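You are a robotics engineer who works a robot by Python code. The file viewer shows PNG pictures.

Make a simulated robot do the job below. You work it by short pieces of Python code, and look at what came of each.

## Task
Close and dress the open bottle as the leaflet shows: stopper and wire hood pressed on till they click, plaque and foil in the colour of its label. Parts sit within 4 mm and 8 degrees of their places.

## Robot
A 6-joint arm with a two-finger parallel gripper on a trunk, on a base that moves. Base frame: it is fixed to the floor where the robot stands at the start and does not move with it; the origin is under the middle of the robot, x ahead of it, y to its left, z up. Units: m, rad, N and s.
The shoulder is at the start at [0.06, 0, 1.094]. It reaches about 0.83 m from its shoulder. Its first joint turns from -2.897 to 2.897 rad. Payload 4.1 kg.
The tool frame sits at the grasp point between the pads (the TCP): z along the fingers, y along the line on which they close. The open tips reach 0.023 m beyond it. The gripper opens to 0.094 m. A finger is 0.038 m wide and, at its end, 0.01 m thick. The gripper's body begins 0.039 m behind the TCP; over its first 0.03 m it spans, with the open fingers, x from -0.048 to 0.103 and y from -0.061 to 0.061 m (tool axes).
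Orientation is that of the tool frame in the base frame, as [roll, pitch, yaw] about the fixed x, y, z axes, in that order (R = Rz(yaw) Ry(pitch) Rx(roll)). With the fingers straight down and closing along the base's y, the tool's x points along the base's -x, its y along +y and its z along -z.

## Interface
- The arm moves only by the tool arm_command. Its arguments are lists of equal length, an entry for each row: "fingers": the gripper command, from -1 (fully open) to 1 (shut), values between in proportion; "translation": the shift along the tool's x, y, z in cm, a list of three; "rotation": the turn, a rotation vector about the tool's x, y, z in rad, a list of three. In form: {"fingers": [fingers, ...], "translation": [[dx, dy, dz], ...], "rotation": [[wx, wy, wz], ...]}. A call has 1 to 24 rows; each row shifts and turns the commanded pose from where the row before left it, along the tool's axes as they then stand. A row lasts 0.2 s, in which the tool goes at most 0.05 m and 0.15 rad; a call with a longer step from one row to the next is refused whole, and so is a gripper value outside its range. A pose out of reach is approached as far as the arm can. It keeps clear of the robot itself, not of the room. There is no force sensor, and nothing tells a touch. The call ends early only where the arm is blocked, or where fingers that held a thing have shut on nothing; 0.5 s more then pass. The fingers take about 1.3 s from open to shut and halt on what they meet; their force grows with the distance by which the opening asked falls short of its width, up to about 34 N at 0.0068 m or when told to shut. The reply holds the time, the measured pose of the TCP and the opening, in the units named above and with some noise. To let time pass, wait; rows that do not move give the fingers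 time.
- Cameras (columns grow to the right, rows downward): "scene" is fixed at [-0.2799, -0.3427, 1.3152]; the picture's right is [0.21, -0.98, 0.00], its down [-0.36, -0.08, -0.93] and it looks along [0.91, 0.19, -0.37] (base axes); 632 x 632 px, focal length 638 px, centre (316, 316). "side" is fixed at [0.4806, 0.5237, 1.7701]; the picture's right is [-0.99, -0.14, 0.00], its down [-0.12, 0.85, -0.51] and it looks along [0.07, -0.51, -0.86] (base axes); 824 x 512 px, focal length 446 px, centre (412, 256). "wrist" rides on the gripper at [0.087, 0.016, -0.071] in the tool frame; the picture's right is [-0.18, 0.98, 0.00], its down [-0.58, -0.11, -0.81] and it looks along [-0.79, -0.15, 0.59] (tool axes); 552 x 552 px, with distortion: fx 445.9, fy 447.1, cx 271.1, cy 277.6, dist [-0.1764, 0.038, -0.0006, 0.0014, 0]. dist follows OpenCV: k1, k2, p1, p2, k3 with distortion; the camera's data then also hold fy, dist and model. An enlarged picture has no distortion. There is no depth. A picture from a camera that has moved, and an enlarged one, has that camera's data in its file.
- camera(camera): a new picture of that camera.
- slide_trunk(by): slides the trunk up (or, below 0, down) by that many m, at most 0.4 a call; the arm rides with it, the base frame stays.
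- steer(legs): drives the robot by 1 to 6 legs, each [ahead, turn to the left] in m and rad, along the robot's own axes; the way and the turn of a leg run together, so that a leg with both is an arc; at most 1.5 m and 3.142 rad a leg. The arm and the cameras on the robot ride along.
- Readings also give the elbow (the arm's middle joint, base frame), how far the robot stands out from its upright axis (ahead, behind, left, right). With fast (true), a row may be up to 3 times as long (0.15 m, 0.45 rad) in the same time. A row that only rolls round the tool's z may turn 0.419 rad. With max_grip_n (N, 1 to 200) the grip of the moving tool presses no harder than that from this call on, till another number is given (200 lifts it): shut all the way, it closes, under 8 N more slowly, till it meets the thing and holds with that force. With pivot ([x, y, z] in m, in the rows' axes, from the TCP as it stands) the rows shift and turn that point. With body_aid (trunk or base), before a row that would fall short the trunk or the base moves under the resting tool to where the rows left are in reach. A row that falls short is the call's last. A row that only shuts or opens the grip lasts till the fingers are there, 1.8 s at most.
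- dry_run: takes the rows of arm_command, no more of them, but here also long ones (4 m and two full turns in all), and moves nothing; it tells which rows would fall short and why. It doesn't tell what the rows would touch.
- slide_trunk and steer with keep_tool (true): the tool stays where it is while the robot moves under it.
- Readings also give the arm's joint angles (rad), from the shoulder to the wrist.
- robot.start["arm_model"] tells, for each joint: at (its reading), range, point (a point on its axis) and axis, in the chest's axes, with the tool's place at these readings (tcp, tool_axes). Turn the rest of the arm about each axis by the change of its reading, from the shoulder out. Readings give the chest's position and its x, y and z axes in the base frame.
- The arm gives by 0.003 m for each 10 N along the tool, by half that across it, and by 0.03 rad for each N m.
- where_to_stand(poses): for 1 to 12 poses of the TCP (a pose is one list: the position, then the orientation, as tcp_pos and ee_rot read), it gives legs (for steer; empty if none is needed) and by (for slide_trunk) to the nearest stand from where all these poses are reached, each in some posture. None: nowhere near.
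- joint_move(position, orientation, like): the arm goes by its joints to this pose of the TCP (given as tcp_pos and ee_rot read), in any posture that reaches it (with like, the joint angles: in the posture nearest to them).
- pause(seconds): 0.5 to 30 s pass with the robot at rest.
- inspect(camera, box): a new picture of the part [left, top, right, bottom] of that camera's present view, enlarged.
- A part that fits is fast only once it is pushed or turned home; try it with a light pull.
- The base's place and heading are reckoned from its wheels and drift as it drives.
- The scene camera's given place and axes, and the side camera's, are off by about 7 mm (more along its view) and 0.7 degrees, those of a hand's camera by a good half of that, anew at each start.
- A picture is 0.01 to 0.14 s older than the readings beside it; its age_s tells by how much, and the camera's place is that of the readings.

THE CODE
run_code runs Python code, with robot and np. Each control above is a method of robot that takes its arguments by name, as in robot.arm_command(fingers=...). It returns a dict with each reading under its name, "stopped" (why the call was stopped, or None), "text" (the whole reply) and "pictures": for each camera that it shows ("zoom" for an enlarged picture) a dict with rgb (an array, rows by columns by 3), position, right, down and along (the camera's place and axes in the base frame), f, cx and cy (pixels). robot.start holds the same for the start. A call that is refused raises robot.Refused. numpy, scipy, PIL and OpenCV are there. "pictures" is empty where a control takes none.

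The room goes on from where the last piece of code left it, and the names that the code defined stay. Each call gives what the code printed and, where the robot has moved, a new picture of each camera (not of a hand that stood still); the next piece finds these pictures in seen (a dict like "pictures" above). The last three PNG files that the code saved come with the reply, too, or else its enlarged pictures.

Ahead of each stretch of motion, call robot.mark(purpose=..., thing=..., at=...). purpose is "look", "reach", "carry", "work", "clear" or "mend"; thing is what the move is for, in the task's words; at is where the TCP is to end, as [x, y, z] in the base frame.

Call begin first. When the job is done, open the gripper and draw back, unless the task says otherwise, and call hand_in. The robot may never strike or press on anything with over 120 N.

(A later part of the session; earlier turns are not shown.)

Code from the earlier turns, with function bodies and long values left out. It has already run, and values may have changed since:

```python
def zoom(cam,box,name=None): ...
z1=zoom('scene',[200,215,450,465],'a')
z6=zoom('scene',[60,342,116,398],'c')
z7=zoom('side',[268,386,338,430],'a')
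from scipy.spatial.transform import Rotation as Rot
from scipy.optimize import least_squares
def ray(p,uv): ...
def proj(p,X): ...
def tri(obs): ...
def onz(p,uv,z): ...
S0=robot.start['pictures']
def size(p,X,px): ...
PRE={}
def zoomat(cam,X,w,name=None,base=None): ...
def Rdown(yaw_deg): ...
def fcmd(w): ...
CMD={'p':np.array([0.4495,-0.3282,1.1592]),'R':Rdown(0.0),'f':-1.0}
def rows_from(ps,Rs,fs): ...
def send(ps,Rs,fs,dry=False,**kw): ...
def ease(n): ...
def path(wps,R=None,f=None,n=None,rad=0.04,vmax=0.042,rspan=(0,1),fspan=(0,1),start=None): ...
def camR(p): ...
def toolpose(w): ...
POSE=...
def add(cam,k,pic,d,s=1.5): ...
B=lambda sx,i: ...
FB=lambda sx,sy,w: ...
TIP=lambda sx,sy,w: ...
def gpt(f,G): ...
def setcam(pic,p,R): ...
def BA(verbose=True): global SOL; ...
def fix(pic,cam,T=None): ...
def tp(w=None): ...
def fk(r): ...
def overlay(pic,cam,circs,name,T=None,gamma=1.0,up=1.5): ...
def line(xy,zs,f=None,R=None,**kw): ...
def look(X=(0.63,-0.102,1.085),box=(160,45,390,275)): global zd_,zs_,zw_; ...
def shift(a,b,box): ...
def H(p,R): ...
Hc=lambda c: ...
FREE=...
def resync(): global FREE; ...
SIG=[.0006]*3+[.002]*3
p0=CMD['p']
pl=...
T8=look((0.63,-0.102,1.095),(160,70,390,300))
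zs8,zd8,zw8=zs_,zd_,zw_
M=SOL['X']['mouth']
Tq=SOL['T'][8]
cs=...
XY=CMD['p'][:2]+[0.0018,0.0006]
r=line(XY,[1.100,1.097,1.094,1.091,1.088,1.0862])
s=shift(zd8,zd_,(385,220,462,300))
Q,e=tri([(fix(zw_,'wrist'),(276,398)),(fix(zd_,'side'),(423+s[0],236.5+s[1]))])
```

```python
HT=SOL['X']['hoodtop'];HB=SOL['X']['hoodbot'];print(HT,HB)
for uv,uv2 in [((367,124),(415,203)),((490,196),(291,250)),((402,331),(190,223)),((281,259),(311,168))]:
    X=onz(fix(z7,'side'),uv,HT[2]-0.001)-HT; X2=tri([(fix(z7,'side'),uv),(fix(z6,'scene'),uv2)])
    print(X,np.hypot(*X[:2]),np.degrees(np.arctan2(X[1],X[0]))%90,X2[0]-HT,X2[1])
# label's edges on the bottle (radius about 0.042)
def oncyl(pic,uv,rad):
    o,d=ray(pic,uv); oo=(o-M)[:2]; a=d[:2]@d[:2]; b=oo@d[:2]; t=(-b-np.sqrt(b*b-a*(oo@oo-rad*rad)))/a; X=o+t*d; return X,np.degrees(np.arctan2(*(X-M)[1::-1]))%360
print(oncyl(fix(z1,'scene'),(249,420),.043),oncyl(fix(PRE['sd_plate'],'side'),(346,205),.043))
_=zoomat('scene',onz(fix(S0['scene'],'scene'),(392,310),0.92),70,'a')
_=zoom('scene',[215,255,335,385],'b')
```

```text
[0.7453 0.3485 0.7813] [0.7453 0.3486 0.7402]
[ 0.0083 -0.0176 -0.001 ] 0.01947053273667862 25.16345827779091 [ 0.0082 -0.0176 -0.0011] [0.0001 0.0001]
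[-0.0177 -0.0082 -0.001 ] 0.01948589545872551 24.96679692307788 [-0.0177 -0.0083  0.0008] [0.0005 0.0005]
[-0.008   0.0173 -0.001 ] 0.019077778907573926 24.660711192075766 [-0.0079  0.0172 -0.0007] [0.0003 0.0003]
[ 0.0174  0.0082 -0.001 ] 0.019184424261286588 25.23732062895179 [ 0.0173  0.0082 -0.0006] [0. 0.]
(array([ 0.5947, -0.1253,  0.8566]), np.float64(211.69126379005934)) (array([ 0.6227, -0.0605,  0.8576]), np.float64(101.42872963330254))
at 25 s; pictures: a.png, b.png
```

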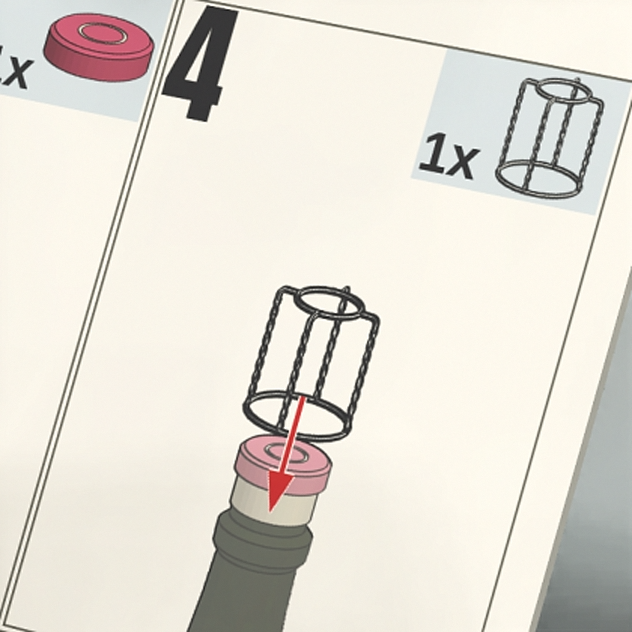

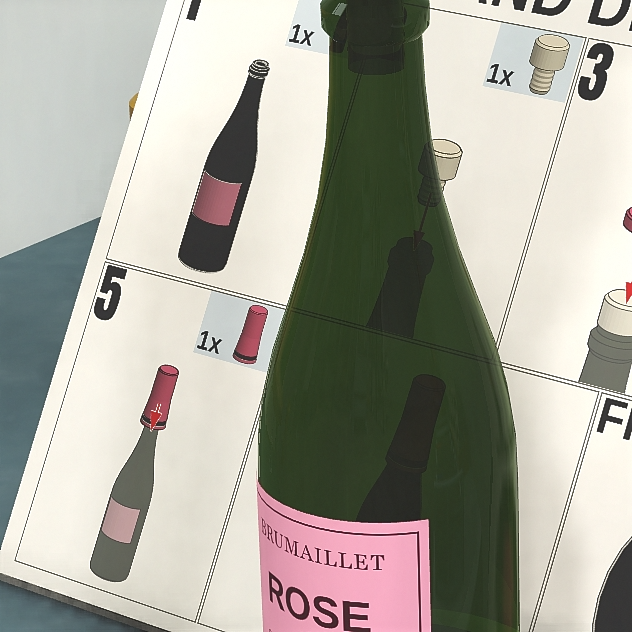

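```python
robot.mark(purpose='clear',thing='pink plaque',at=[0.631,-0.102,1.125])
r=send([CMD['p']],[CMD['R']],[fcmd(0.058)])
resync()
robot.mark(purpose='reach',thing='wire hood',at=[0.7453,0.3486,0.775])
p0=CMD['p']
pl=path([[p0[0],p0[1],1.13],[0.675,0.13,1.115],[0.7453,0.3486,0.88],[0.7453,0.3486,0.777]],Rdown(115),fcmd(0.058),rad=[0.015,0.09,0.045],rspan=(0.1,0.8))
send(*pl,dry=True)
r=send(*pl); R10=r; fk(r);print(r['joint angles'],r['chest position'])
zd10=zoomat('side',[0.745,0.349,0.80],137,'b');zw10=zoom('wrist',[150,70,400,320],'c');T10=tp(zw10)
bs=zoomat('scene',M+[0,0,.005],70,'a')
```

```text
t 25.9 stopped None tcp [0.6323, -0.1011, 1.0867] err mm [0.1 0.7 0.5] rot err mrad [-0.6189 -1.7758 -3.0957] w 0.0578
resync [-0.0002 -0.0001  0.0002 -0.     -0.0011  0.    ]
[[-0.1474  0.2186  0.2228 -0.5797  3.0916 -1.3178]
 [-0.5326 -0.9872 -0.638   2.3391  1.9172  1.2464]
 [-0.017  -0.0386  0.2566 -3.253   1.4239  1.9074]
 [ 1.1673  0.7686  0.8897 -2.5043  2.2971  1.2647]
 [ 0.2717  0.3879 -1.3203  2.4356 -1.3188 -0.5517]
 [-0.742  -0.3493  0.5892 -3.1083 -4.9265 -1.3356]]
max step 4.153529646504033 0.01793759092370356 19
every row is in reach
t 30.1 stopped None tcp [0.7479, 0.3467, 0.7777] err mm [ 2.6 -1.9  0.7] rot err mrad [ 0.6566  0.9592 -1.5357] w 0.0578
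fk [0.7468 0.3474 0.7784] tool z [ 0.001   0.0024 -1.    ]
[-0.635, 1.279, 0.0, 1.007, 0.002, 0.853, -1.375] [0.2131, -0.0004, 1.094]
cam-derived tcp [0.7484 0.3479 0.7763] tool z [ 0.0014  0.001  -1.    ] yaw 115.08672998099519
at 30 s; pictures: scene, wrist, side, b.png, c.png, a.png
```

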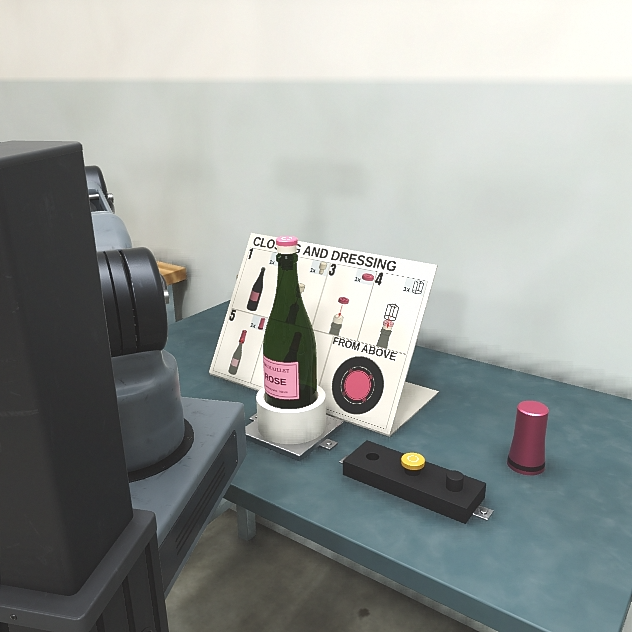

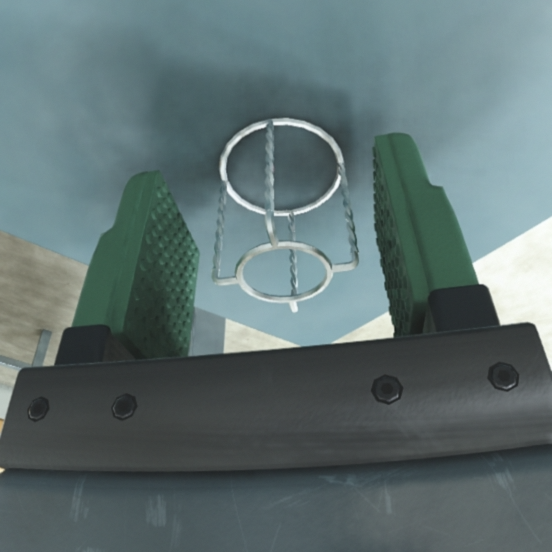

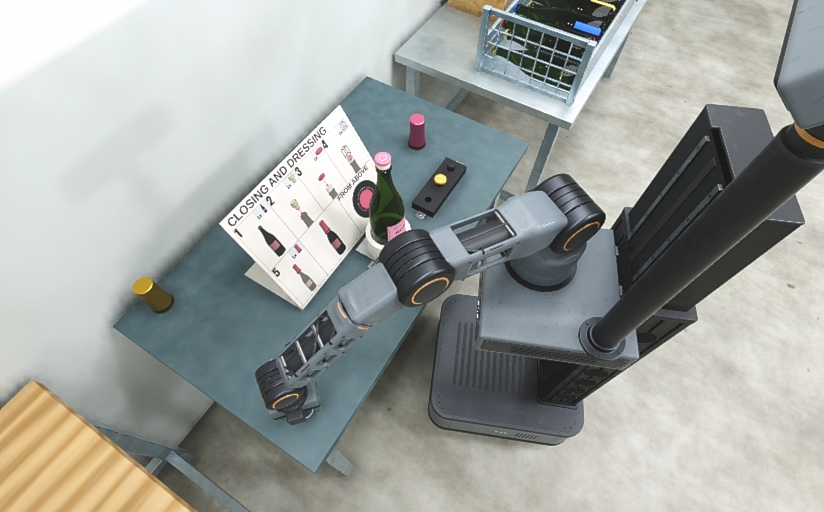

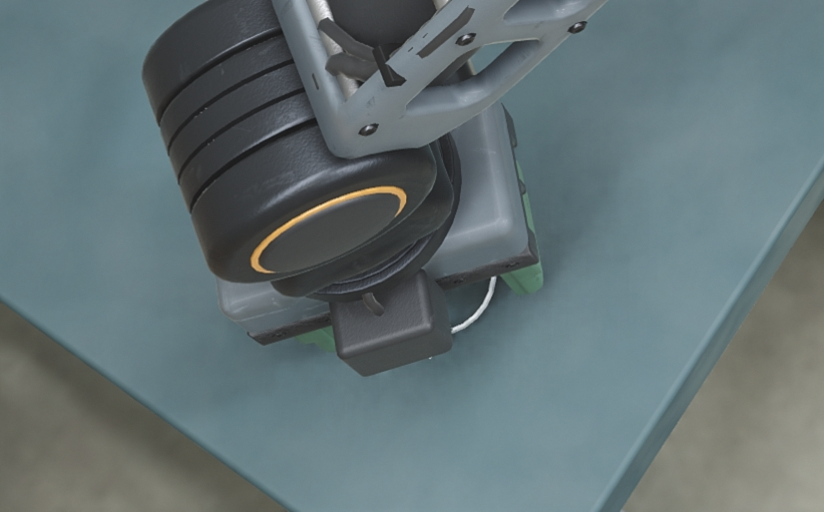

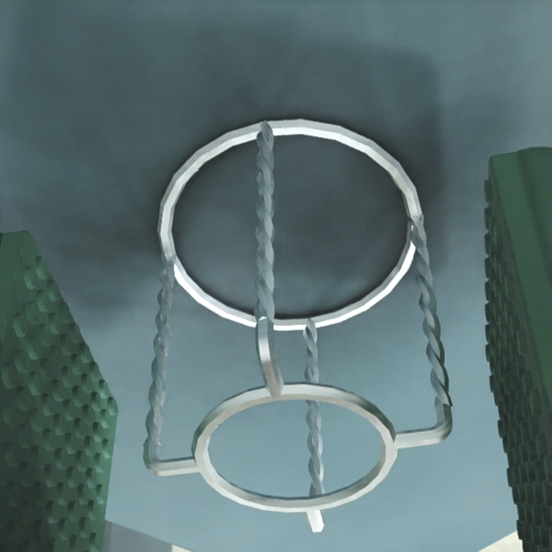

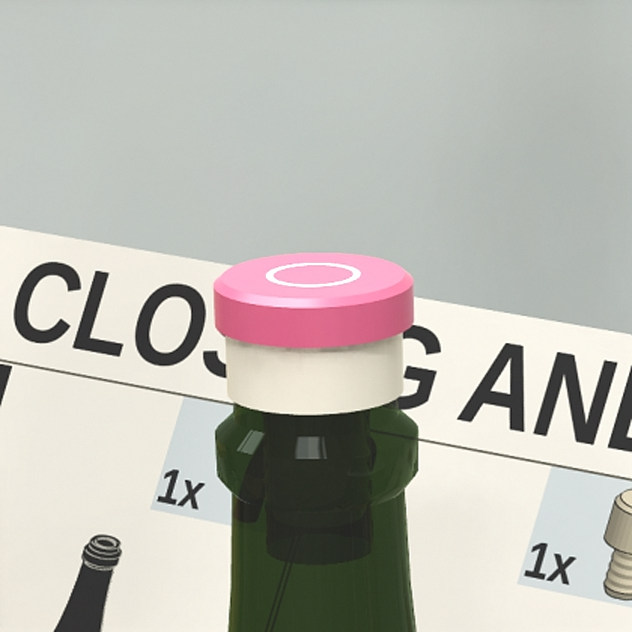

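```python
def ringext(q,c,rr,R=None):
    a=np.linspace(0,2*np.pi,180); Pn=rr*np.stack([np.cos(a),np.sin(a),0*a],1)
    if R is not None: Pn=R.apply(Pn)
    uv=proj(q,np.array(c)+Pn); return np.r_[uv.min(0),uv.max(0)]
q=fix(zw10,'wrist',T10); qs=fix(z7,'side')
def res(x):
    return np.r_[ringext(q,x[:3],x[3])-[166,127,415,325],ringext(q,x[:3]+[0,0,x[5]],x[4])-[201,391,391,505],(x[5]-.0411)/.0003,
      ringext(qs,x[6:9],x[3])-[328,171,530,377],ringext(qs,x[6:9]+[0,0,x[5]],x[4])-[319,159,450,293],(x[8]-HB[2])/.001]
s=least_squares(res,np.r_[HB,.0193,.012,.041,HB],x_scale=1e-3);print(s.x,s.fun)
Hx=s.x; print('hood bottom rel',Hx[:3]-T10[0],T10[1].inv().apply(Hx[:3]-T10[0]))
a=onz(q,(152,468),Hx[2]+Hx[5]);b=onz(q,(445,433),Hx[2]+Hx[5]);print(np.degrees(np.arctan2(*(a-b)[1::-1])),np.linalg.norm(a-b))
bd=zoomat('side',M+[0,0,.005],60,'b')
```

```text
[0.7458 0.3489 0.7381 0.019  0.012  0.0411 0.7453 0.3484 0.7402] [-0.2018  0.3486  0.9643 -0.2092 -0.1755 -0.0167 -0.4602 -0.1612  0.094
  1.0624 -0.1775 -0.1484  0.1458 -0.587  -0.0972 -0.2955  0.1245  0.0126]
hood bottom rel [-0.0026  0.001  -0.0381] [-0.002   0.002   0.0381]
25.433591672204756 0.03751971720983066
at 30 s; pictures: b.png
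```

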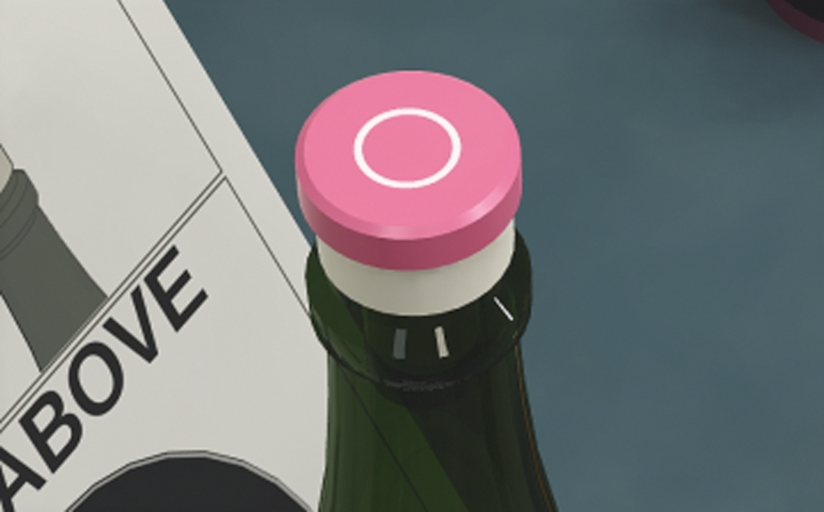

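```python
FREE.append((Hc(CMD),H(*T10)))
p1=CMD['p']+[-0.0026,0.0010,-0.003]
robot.mark(purpose='reach',thing='wire hood',at=[0.7455,0.3487,0.774])
r=send([p1,p1],[Rdown(115.2)]*2,[fcmd(0.052),1.0],max_grip_n=25);fk(r)
zw11=zoom('wrist',[150,70,400,320],'c');T11=tp(zw11)
```

```text
t 31.3 stopped None tcp [0.7449, 0.3492, 0.7754] err mm [ 2.2 -0.4  1.4] rot err mrad [ 1.5814 -1.0177 -3.0274] w 0.0395
fk [0.7447 0.3489 0.775 ] tool z [ 0.002   0.0032 -1.    ]
cam-derived tcp [0.7452 0.3492 0.7757] tool z [ 0.002   0.0033 -1.    ] yaw 114.9966935782425
at 31 s; pictures: scene, wrist, side, c.png
```

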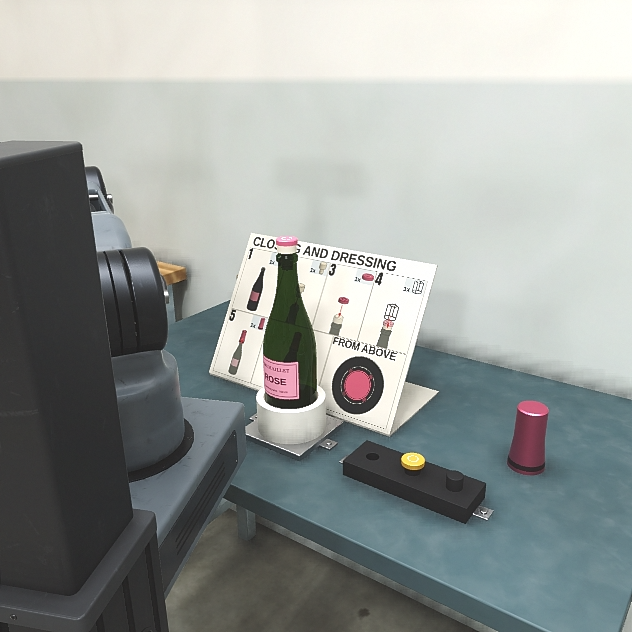

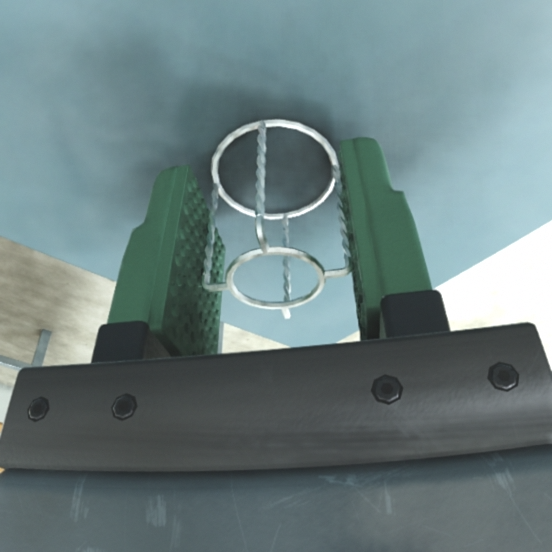

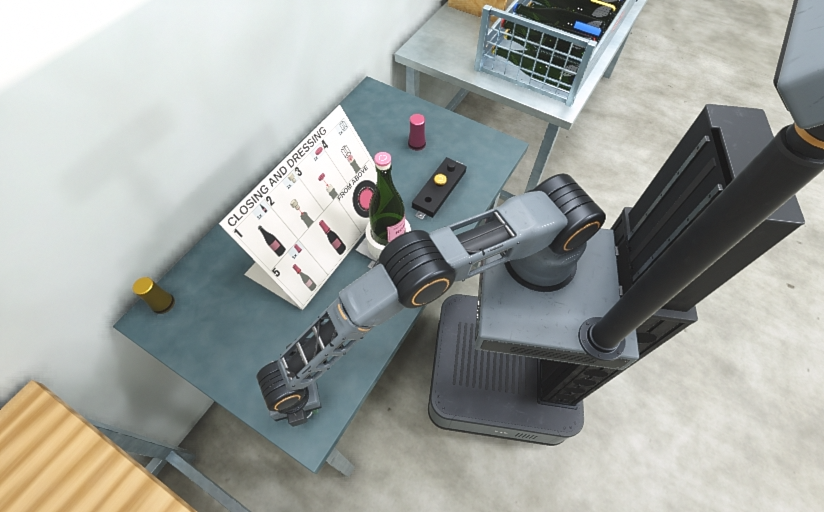

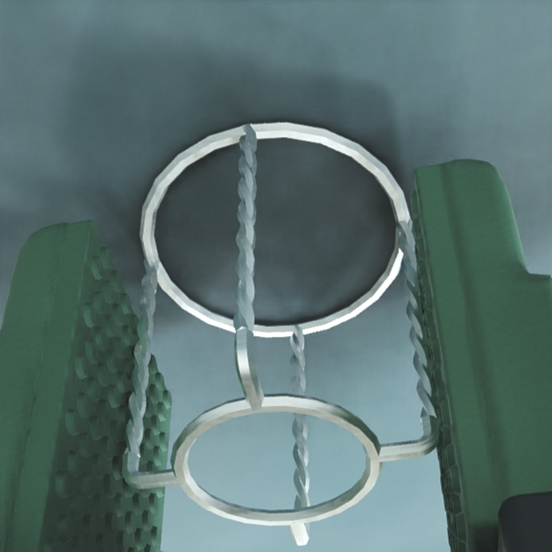

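```python
robot.mark(purpose='carry',thing='wire hood',at=[0.631,-0.1025,1.075])
p0=CMD['p']
pl=path([[p0[0],p0[1],0.85],[0.678,0.13,1.15],[0.6315,-0.1025,1.15],[0.6315,-0.1025,1.125]],Rdown(111.5),1.0,rad=[0.035,0.10,0.02],rspan=(0.15,0.9))
send(*pl,dry=True)
r=send(*pl); R12=r; fk(r)
T12=look((0.63,-0.102,1.105),(150,70,400,320))
```

```text
max step 4.156703159412797 0.005162044949943577 19
every row is in reach
t 35.6 stopped None tcp [0.6328, -0.1018, 1.1278] err mm [1.3 0.7 2.8] rot err mrad [-1.7135 -1.1091 -3.4491] w 0.0395
fk [ 0.6334 -0.1031  1.1273] tool z [-0.0001 -0.002  -1.    ]
cam-derived tcp [ 0.634  -0.1022  1.1259] tool z [ 0.0006 -0.0023 -1.    ] yaw 111.34201014278364
at 36 s; pictures: scene, wrist, side, a.png, b.png, c.png
```

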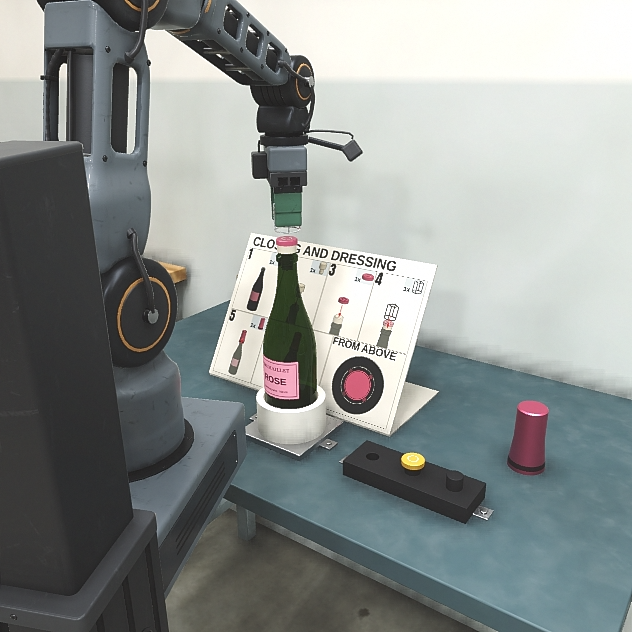

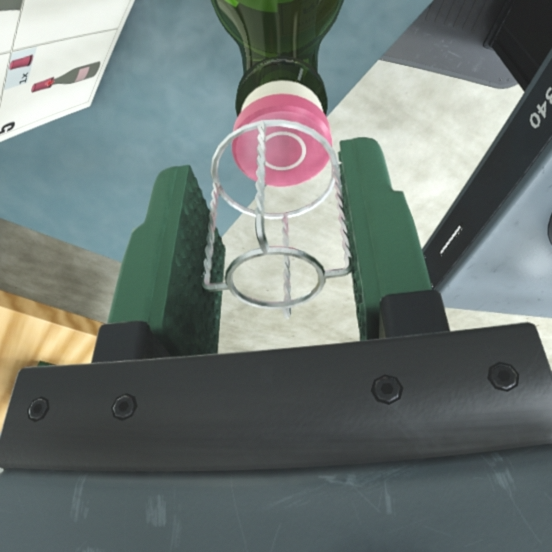

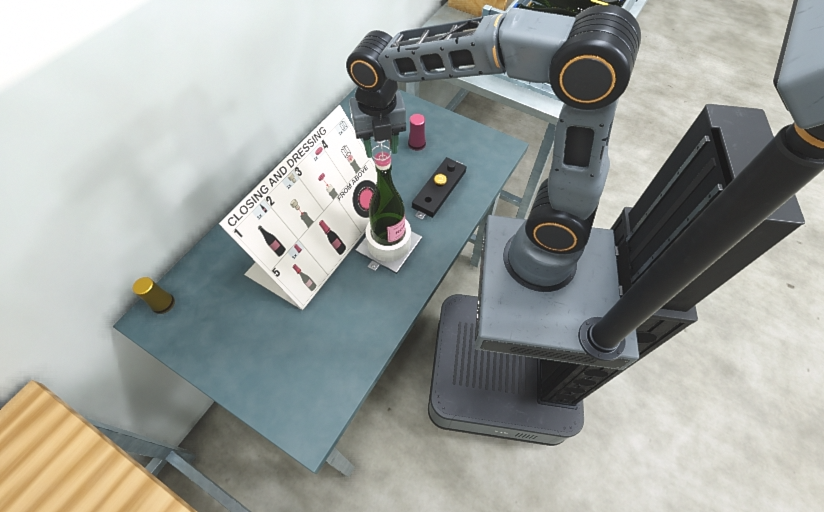

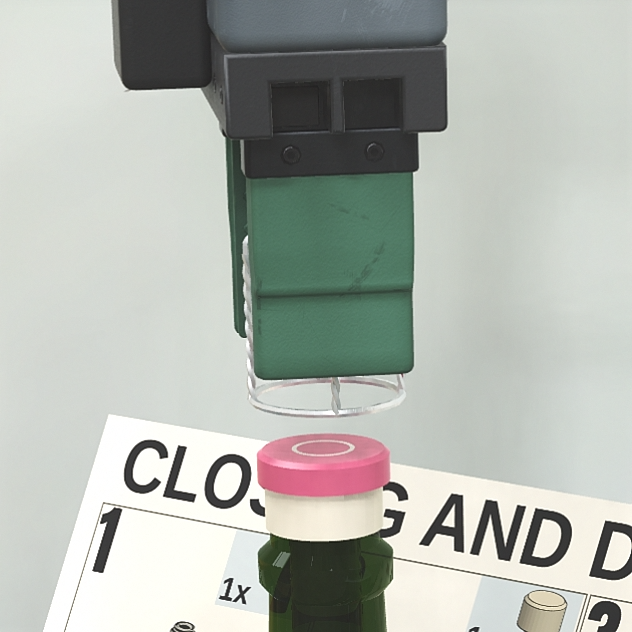

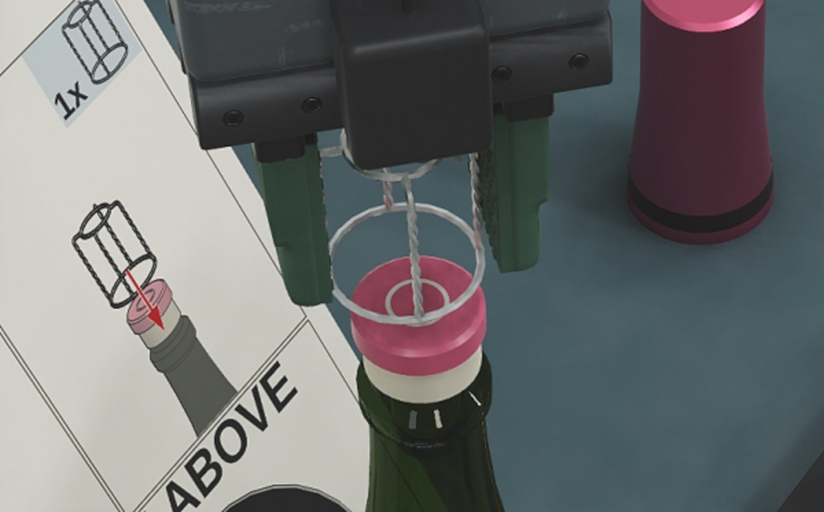

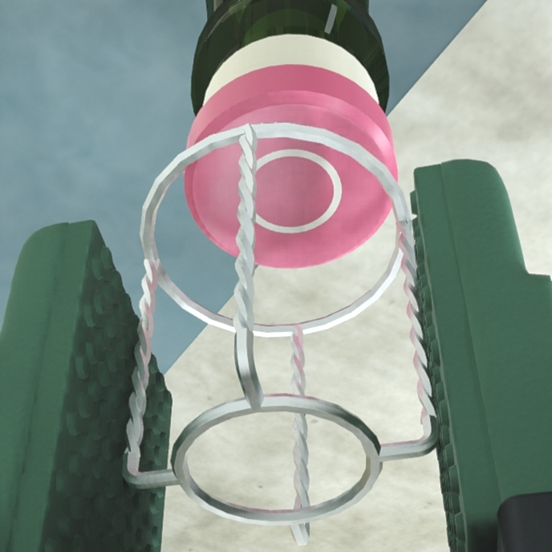

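```python
zs12,zd12,zw12=zs_,zd_,zw_
POSE[12]=(*T12,SIG)
add('scene',12,zs12,{FB(1,1,.0395):(374,151),FB(-1,1,.0395):(291,154),'plq':(323,447.5)})
add('side',12,zd12,{B(-1,2):(579,61),B(-1,1):(501,74),B(-1,-1):(311,105),B(-1,-2):(233,118),'plq':(418,304)})
add('wrist',12,zw12,{'plq':(293,193)})
add('scene',12,bs,{'plq':(313.5,275)});add('side',12,bd,{'plq':(407.5,148)})
BA(False); M=SOL['X']['mouth']; Q=SOL['X']['plq']; Tq=SOL['T'][12]; print(Tq[0],M,Q)
FREE.append((Hc(CMD),H(*Tq)))
q=fix(zw12,'wrist',Tq)
def res(x):
    Rr=Rot.from_rotvec([x[3],x[4],0])
    return np.r_[ringext(q,x[:3],.019,Rr)-[147,130,404,331],ringext(q,x[:3]+Rr.apply([0,0,.0411]),.012,Rr)-[180,402,374,517],
      ringext(fix(zd12,'side'),x[:3],.019,Rr)-[331,207,481,321],ringext(fix(zs12,'scene'),x[:3],.019,Rr)-[252,378,402,412]]
s=least_squares(res,np.r_[Q+[0,0,.01],0,0],x_scale=1e-3);print(s.x,s.fun);HR=s.x
print('ring - plaque',HR[:3]-Q,'ring - mouth',HR[:3]-M,'in tool',Tq[1].inv().apply(HR[:3]-Tq[0]))
```

```text
[ 0.6341 -0.1025  1.1265] [ 0.6313 -0.1026  1.0589] [ 0.6313 -0.1027  1.0791]
[ 0.6341 -0.1033  1.092  -0.0039  0.0048] [ 0.748  -1.1421  1.2066  0.2363 -1.5274  0.0895  1.2916  1.2299 -3.839
 -0.7041  0.4277  0.3044 -0.7888  0.5791 -0.3277  1.5923]
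ring - plaque [ 0.0028 -0.0006  0.0128] ring - mouth [ 0.0029 -0.0007  0.0331] in tool [0.0006 0.0002 0.0345]
at 36 s; pictures: none, as the robot has not moved
```

```python
robot.mark(purpose='work',thing='wire hood',at=[0.631,-0.102,1.074])
XY=CMD['p'][:2]+[-0.0027,0.0006]
def handmove(zsA,zdA,X,bs_,bd_,uvs,uvd):
    a=zoomat('scene',X,105);b=zoomat('side',X,100)
    s1=shift(zsA,a,bs_);s2=shift(zdA,b,bd_)
    A=tri([(fix(a,'scene'),uvs),(fix(b,'side'),uvd)])[0];Bq=tri([(fix(a,'scene'),np.array(uvs)+s1[:2]),(fix(b,'side'),np.array(uvd)+s2[:2])])[0]
    print(s1,s2,Bq-A); return Bq-A
r=line(XY,[1.121,1.1165])
d=handmove(zs12,zd12,(0.63,-0.102,1.105),(228,270,420,385),(268,200,332,308),(327,395),(405,264))
off=HR[:3]+d-Q; print('off',off)
if np.hypot(*off[:2])<0.0012:
    XY=XY-off[:2]
    r=line(XY,[1.1145,1.112,1.109,1.104,1.098,1.092,1.087,1.082,1.077,1.073,1.071]);fk(r)
T13=look((0.63,-0.102,1.075),(150,70,400,320))
print('in hand',shift(zw12,zw_,(120,390,440,530)))
```

```text
t 36.3 stopped None tcp [0.6301, -0.1014, 1.1181] err mm [1.3 0.5 1.6] rot err mrad [-2.4433  0.753  -3.4511] w 0.0395
[-5.2733 37.1061  0.9648] [13.8647 27.7678  0.9646] [-0.0032  0.0007 -0.0087]
off [-0.0004  0.0001  0.0041]
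t 38.8 stopped None tcp [0.6301, -0.102, 1.0743] err mm [0.9306 0.012  3.3   ] rot err mrad [ 0.5812 -1.4828 -3.4495] w 0.0395
fk [ 0.6301 -0.1023  1.0751] tool z [ 0.0026 -0.0012 -1.    ]
cam-derived tcp [ 0.6309 -0.1028  1.074 ] tool z [ 0.0023 -0.0005 -1.    ] yaw 111.3254325180534
in hand [-44.5018  22.       0.2972]
at 39 s; pictures: scene, wrist, side, a.png, b.png, c.png
```

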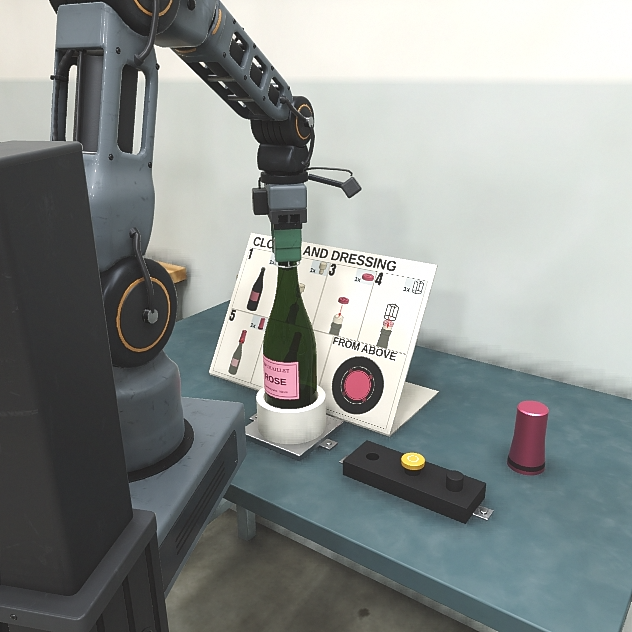

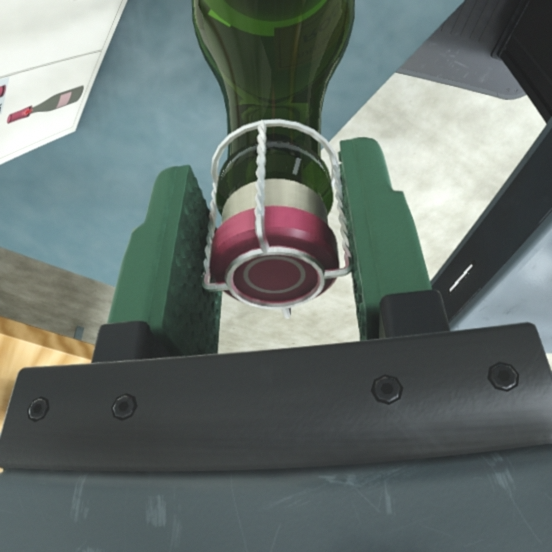

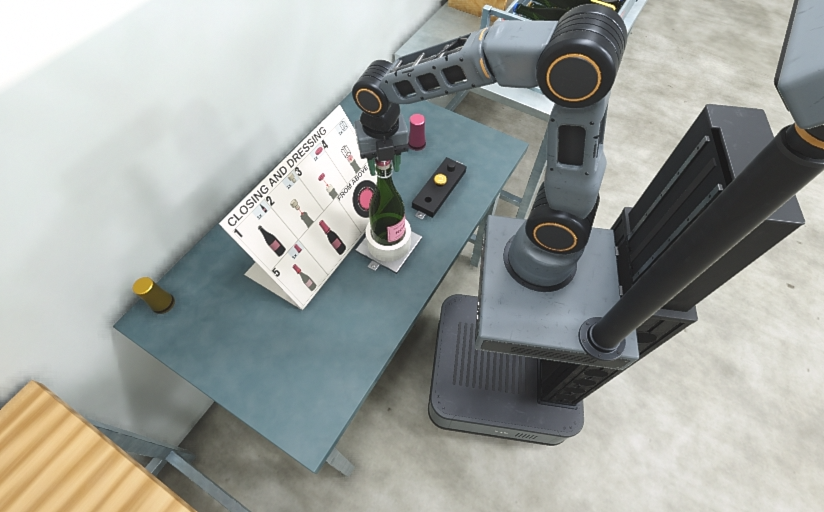

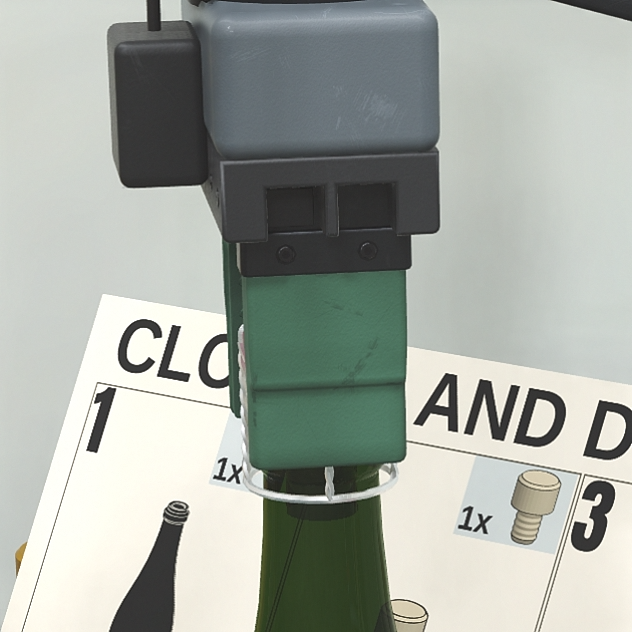

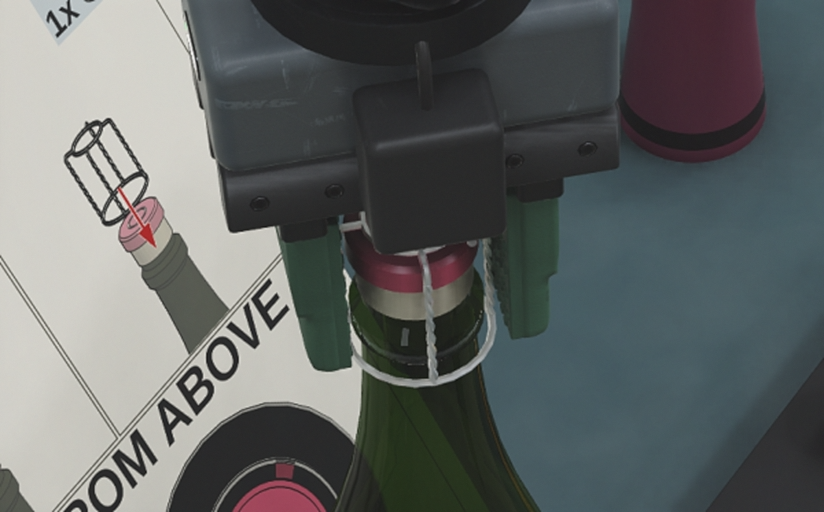

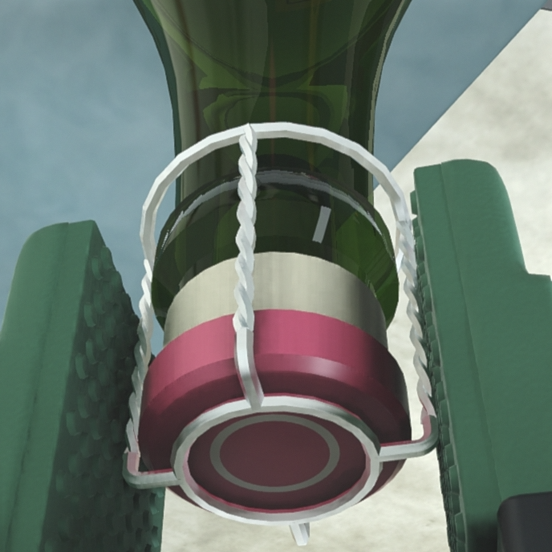

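```python
zs13,zd13,zw13=zs_,zd_,zw_
robot.mark(purpose='work',thing='wire hood',at=[0.631,-0.102,1.073])
r=line(XY,[1.068,1.065,1.062,1.0595],max_grip_n=200);fk(r)
zs14=zoomat('scene',(0.63,-0.102,1.075),105);zw14=zoom('wrist',[150,70,400,320])
hs=shift(zs13,zs14,(222,150,440,290));ih=shift(zw13,zw14,(120,390,440,530))
print('hand',hs,'ring',shift(zs13,zs14,(240,475,400,510)),'in hand',ih)
if r['stopped'] is None and abs(hs[1])<8 and abs(ih[1])<4:
    robot.mark(purpose='work',thing='wire hood',at=[0.631,-0.102,1.078])
    r=line(XY,[1.066,1.0715]);fk(r)
    r=line(XY,[1.0725,1.075,1.078],max_grip_n=3);fk(r)
T15=look((0.63,-0.102,1.075),(150,70,400,320))
print('hand',shift(zs14,zs_,(222,150,440,290)),'ring',shift(zs14,zs_,(240,478,400,512)),'in hand',shift(zw14,zw_,(120,390,440,530)))
```

```text
t 39.8 stopped None tcp [0.631, -0.1011, 1.0711] err mm [ 1.8306  0.912  11.6   ] rot err mrad [-4.6828 -9.9859 -4.419 ] w 0.0391
fk [ 0.6309 -0.1019  1.0719] tool z [ 0.0089 -0.0044 -1.    ]
hand [ 0.1899 15.8334  0.9785] ring [-0.1148  1.2588  0.946 ] in hand [ 0.738  22.      0.9446]
cam-derived tcp [ 0.6312 -0.1029  1.0705] tool z [ 0.01   -0.0048 -0.9999] yaw 111.27032169796027
hand [-0.0049 -0.0019  0.9993] ring [0.011  0.0243 0.9999] in hand [ 0.0013 -0.0013  0.9997]
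at 40 s; pictures: scene, wrist, side, a.png, b.png, c.png
```

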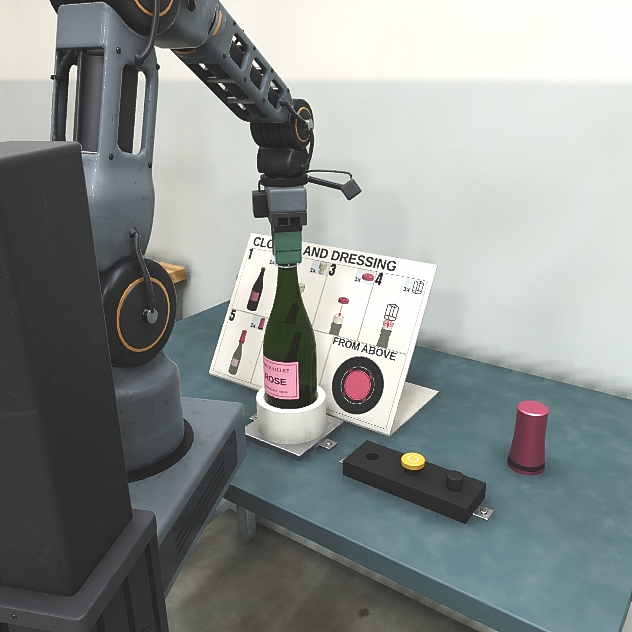

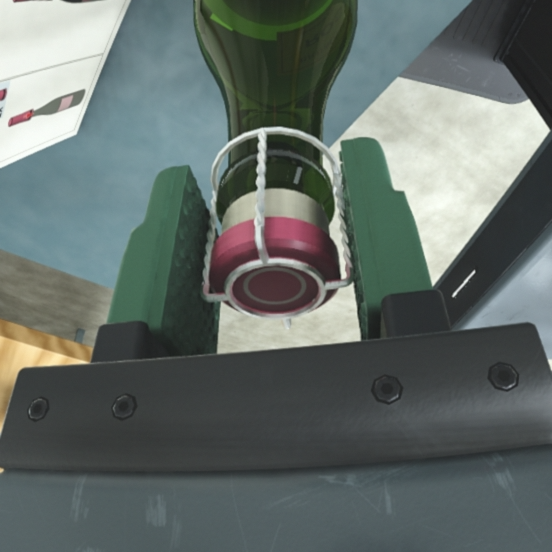

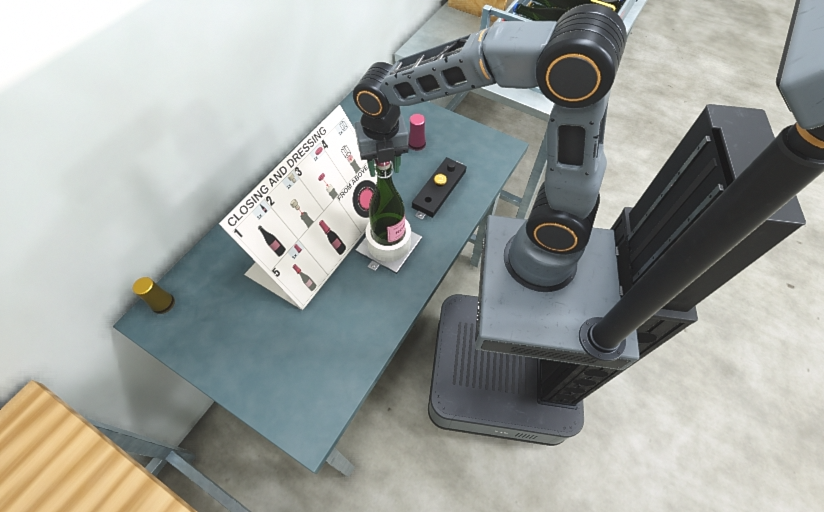

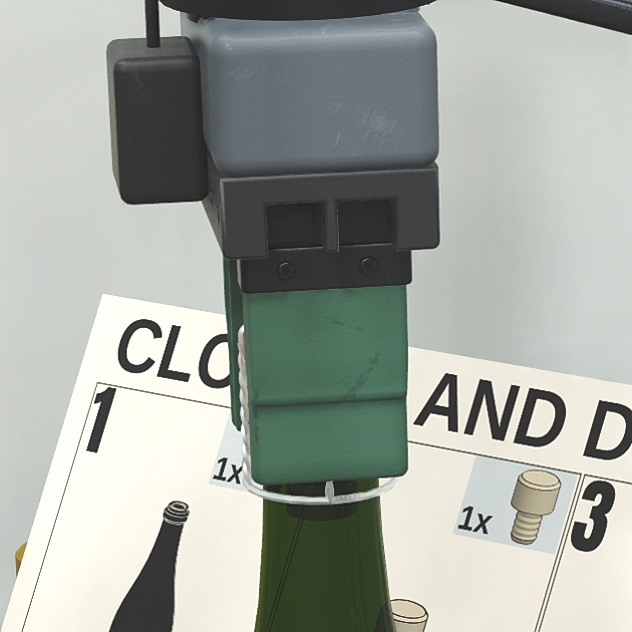

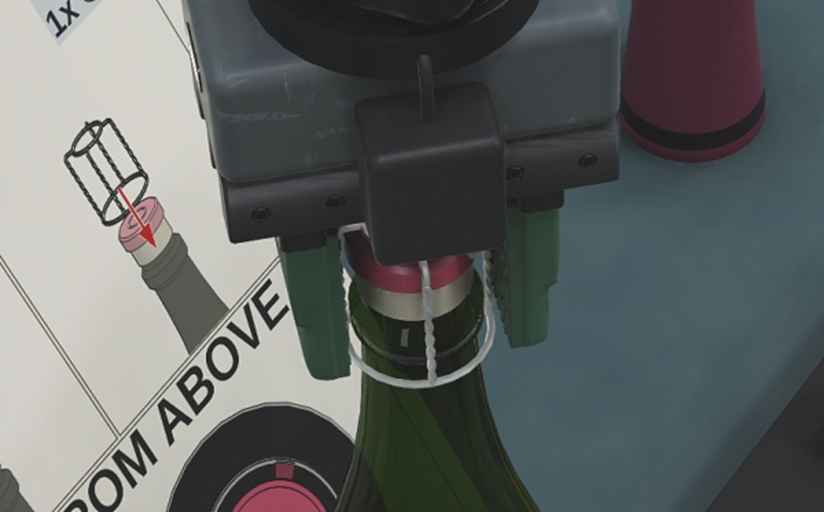

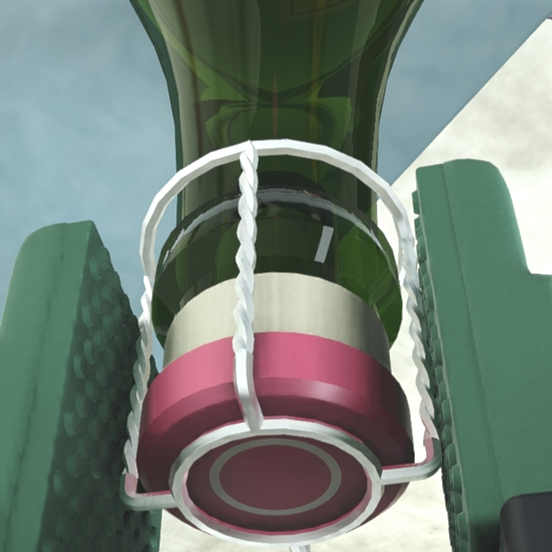

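```python
zs15,zd15,zw15=zs_,zd_,zw_
robot.mark(purpose='work',thing='wire hood',at=[0.631,-0.102,1.075])
r=line(XY,[1.064,1.0683]);fk(r)
r=line(XY,[1.0695,1.0725,1.0755],max_grip_n=3);fk(r)
T16=look((0.63,-0.102,1.075),(150,70,400,320))
print('hand',shift(zs15,zs_,(222,165,440,300)),'ring',shift(zs15,zs_,(240,486,400,515)),'ring side',shift(zd15,zd_,(365,340,480,400)))
```

```text
t 40.4 stopped None tcp [0.631, -0.1011, 1.0711] err mm [1.8306 0.912  2.8   ] rot err mrad [-2.9794 -6.1005 -3.438 ] w 0.0393
fk [ 0.6301 -0.1017  1.0703] tool z [ 0.0058 -0.0037 -1.    ]
t 41.4 stopped None tcp [0.6306, -0.1017, 1.0741] err mm [ 1.4306  0.312  -1.4   ] rot err mrad [-3.5079 -2.0114 -3.4483] w 0.0401
fk [ 0.6298 -0.1011  1.0745] tool z [ 0.0005 -0.0031 -1.    ]
cam-derived tcp [ 0.6301 -0.102   1.0749] tool z [ 0.0021 -0.0042 -1.    ] yaw 111.47988094597599
hand [ -0.4529 -14.2307   0.9734] ring [-0.0459  0.2083  0.9941] ring side [ 2.3261 -0.4345  0.975 ]
at 41 s; pictures: scene, wrist, side, a.png, b.png, c.png
```

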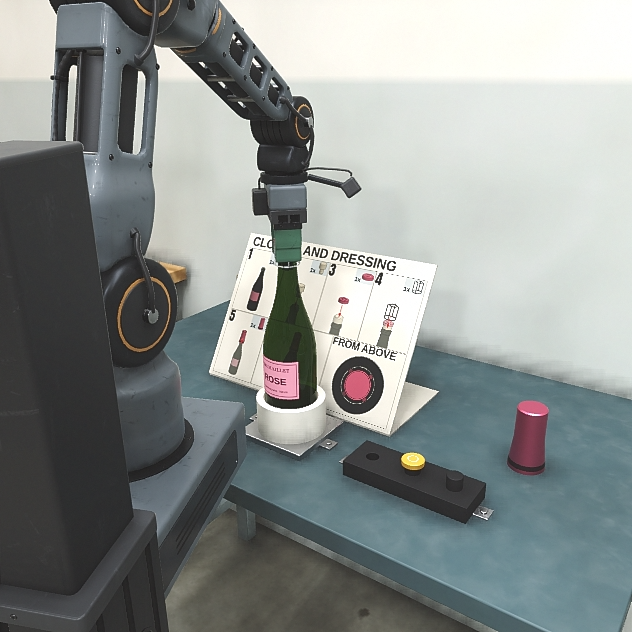

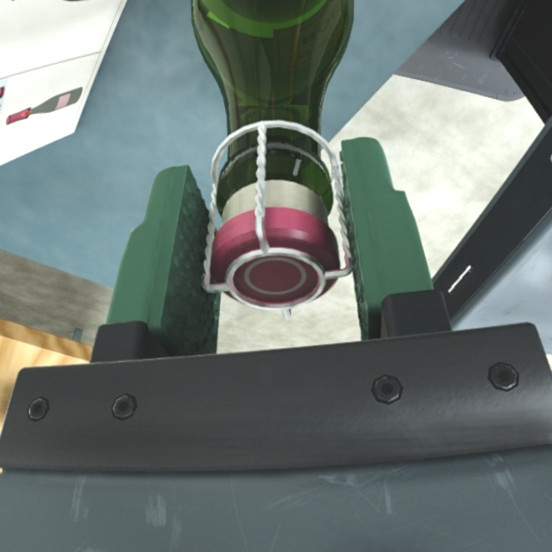

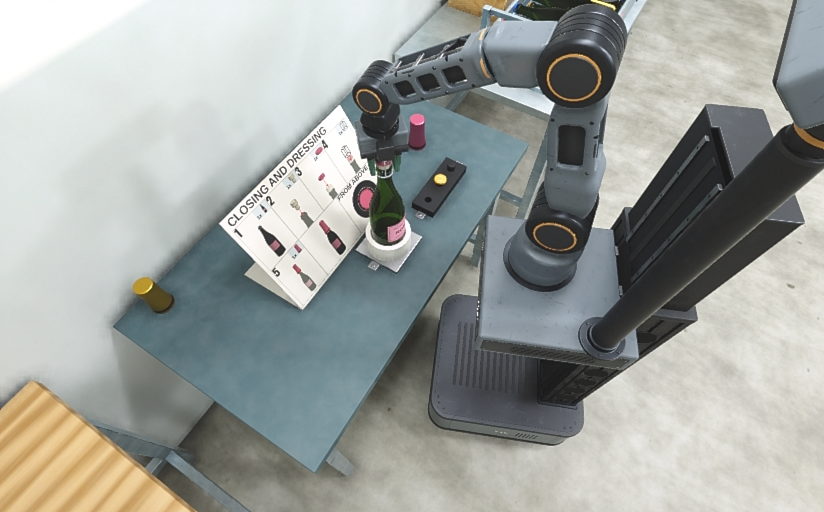

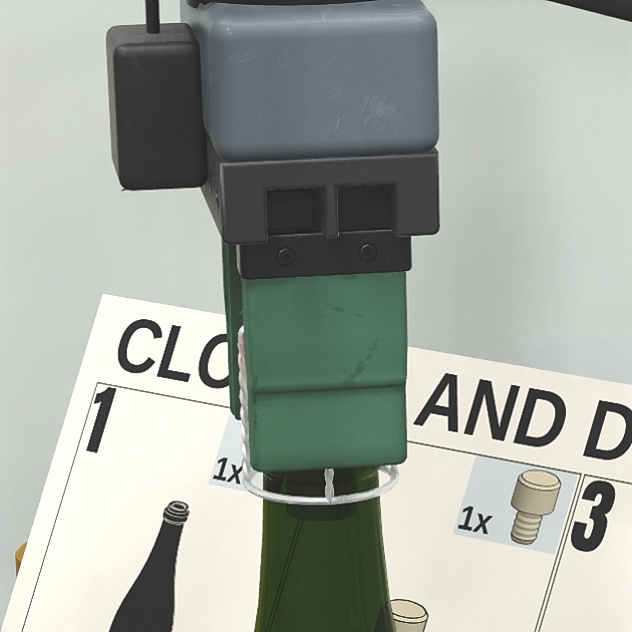

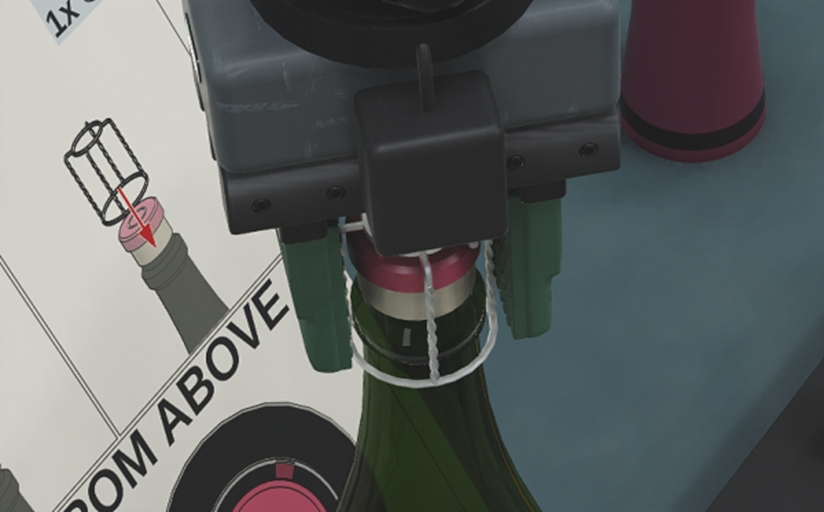

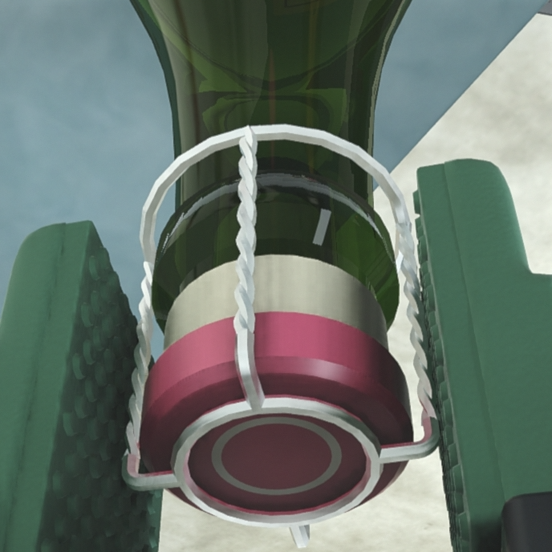

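```python
robot.mark(purpose='clear',thing='wire hood',at=[0.631,-0.102,1.125])
r=send([CMD['p']],[CMD['R']],[fcmd(0.064)],max_grip_n=15)
resync()
F=SOL['X']['foil'];print(F)
robot.mark(purpose='reach',thing='pink foil',at=[F[0],F[1],0.832])
p0=CMD['p']
pl=path([[p0[0],p0[1],1.13],[0.62,-0.30,1.12],[F[0],F[1],0.94],[F[0],F[1],0.833]],Rdown(100),fcmd(0.064),rad=[0.015,0.08,0.04],rspan=(0.1,0.7))
send(*pl,dry=True)
r=send(*pl); R17=r; fk(r);print(r['joint angles'])
T17=look((F[0],F[1],0.83),(150,50,420,320))
```

```text
t 41.9 stopped None tcp [0.6299, -0.1019, 1.0756] err mm [0.7306 0.112  0.1   ] rot err mrad [-3.5079 -2.0114 -3.4483] w 0.0642
resync [ 0.0006 -0.0001  0.0001 -0.0006 -0.0003 -0.0024]
[[-0.3508 -0.1265  0.0643 -0.0064  3.4189  1.1087]
 [-1.0187 -0.918  -0.7859  2.9106  2.2417  3.6737]
 [-0.5295  0.0643  0.1102 -2.6822  1.7553  4.3339]
 [ 0.3977  0.8898  0.8012 -1.9323  2.6275  3.6911]
 [ 0.0622  0.3566 -1.5196  3.0035 -0.9949  1.8765]
 [-1.5137 -0.2187  0.4999 -2.5447 -4.5961  1.0928]
 [ 1.1453 -0.1268 -0.6145  1.5895 -1.0448  3.9423]
 [ 1.8075  0.0793  1.4444 -1.8274 -0.4889 -0.2289]]
[ 0.6088 -0.4855  0.8403]
max step 4.097325608277314 0.02251208588813644 17
every row is in reach
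t 45.7 stopped None tcp [0.6099, -0.4843, 0.8329] err mm [ 1.1184  1.2312 -0.1   ] rot err mrad [ 2.5053  3.0733 -0.7327] w 0.0642
fk [ 0.6089 -0.4844  0.833 ] tool z [-0.0021  0.003  -1.    ]
[0.963, 1.157, 0.0, 1.066, 0.0, 0.922, -2.707]
cam-derived tcp [ 0.6095 -0.4835  0.8324] tool z [-0.0003  0.0046 -1.    ] yaw 100.00423851725877
at 46 s; pictures: scene, wrist, side, a.png, b.png, c.png
```

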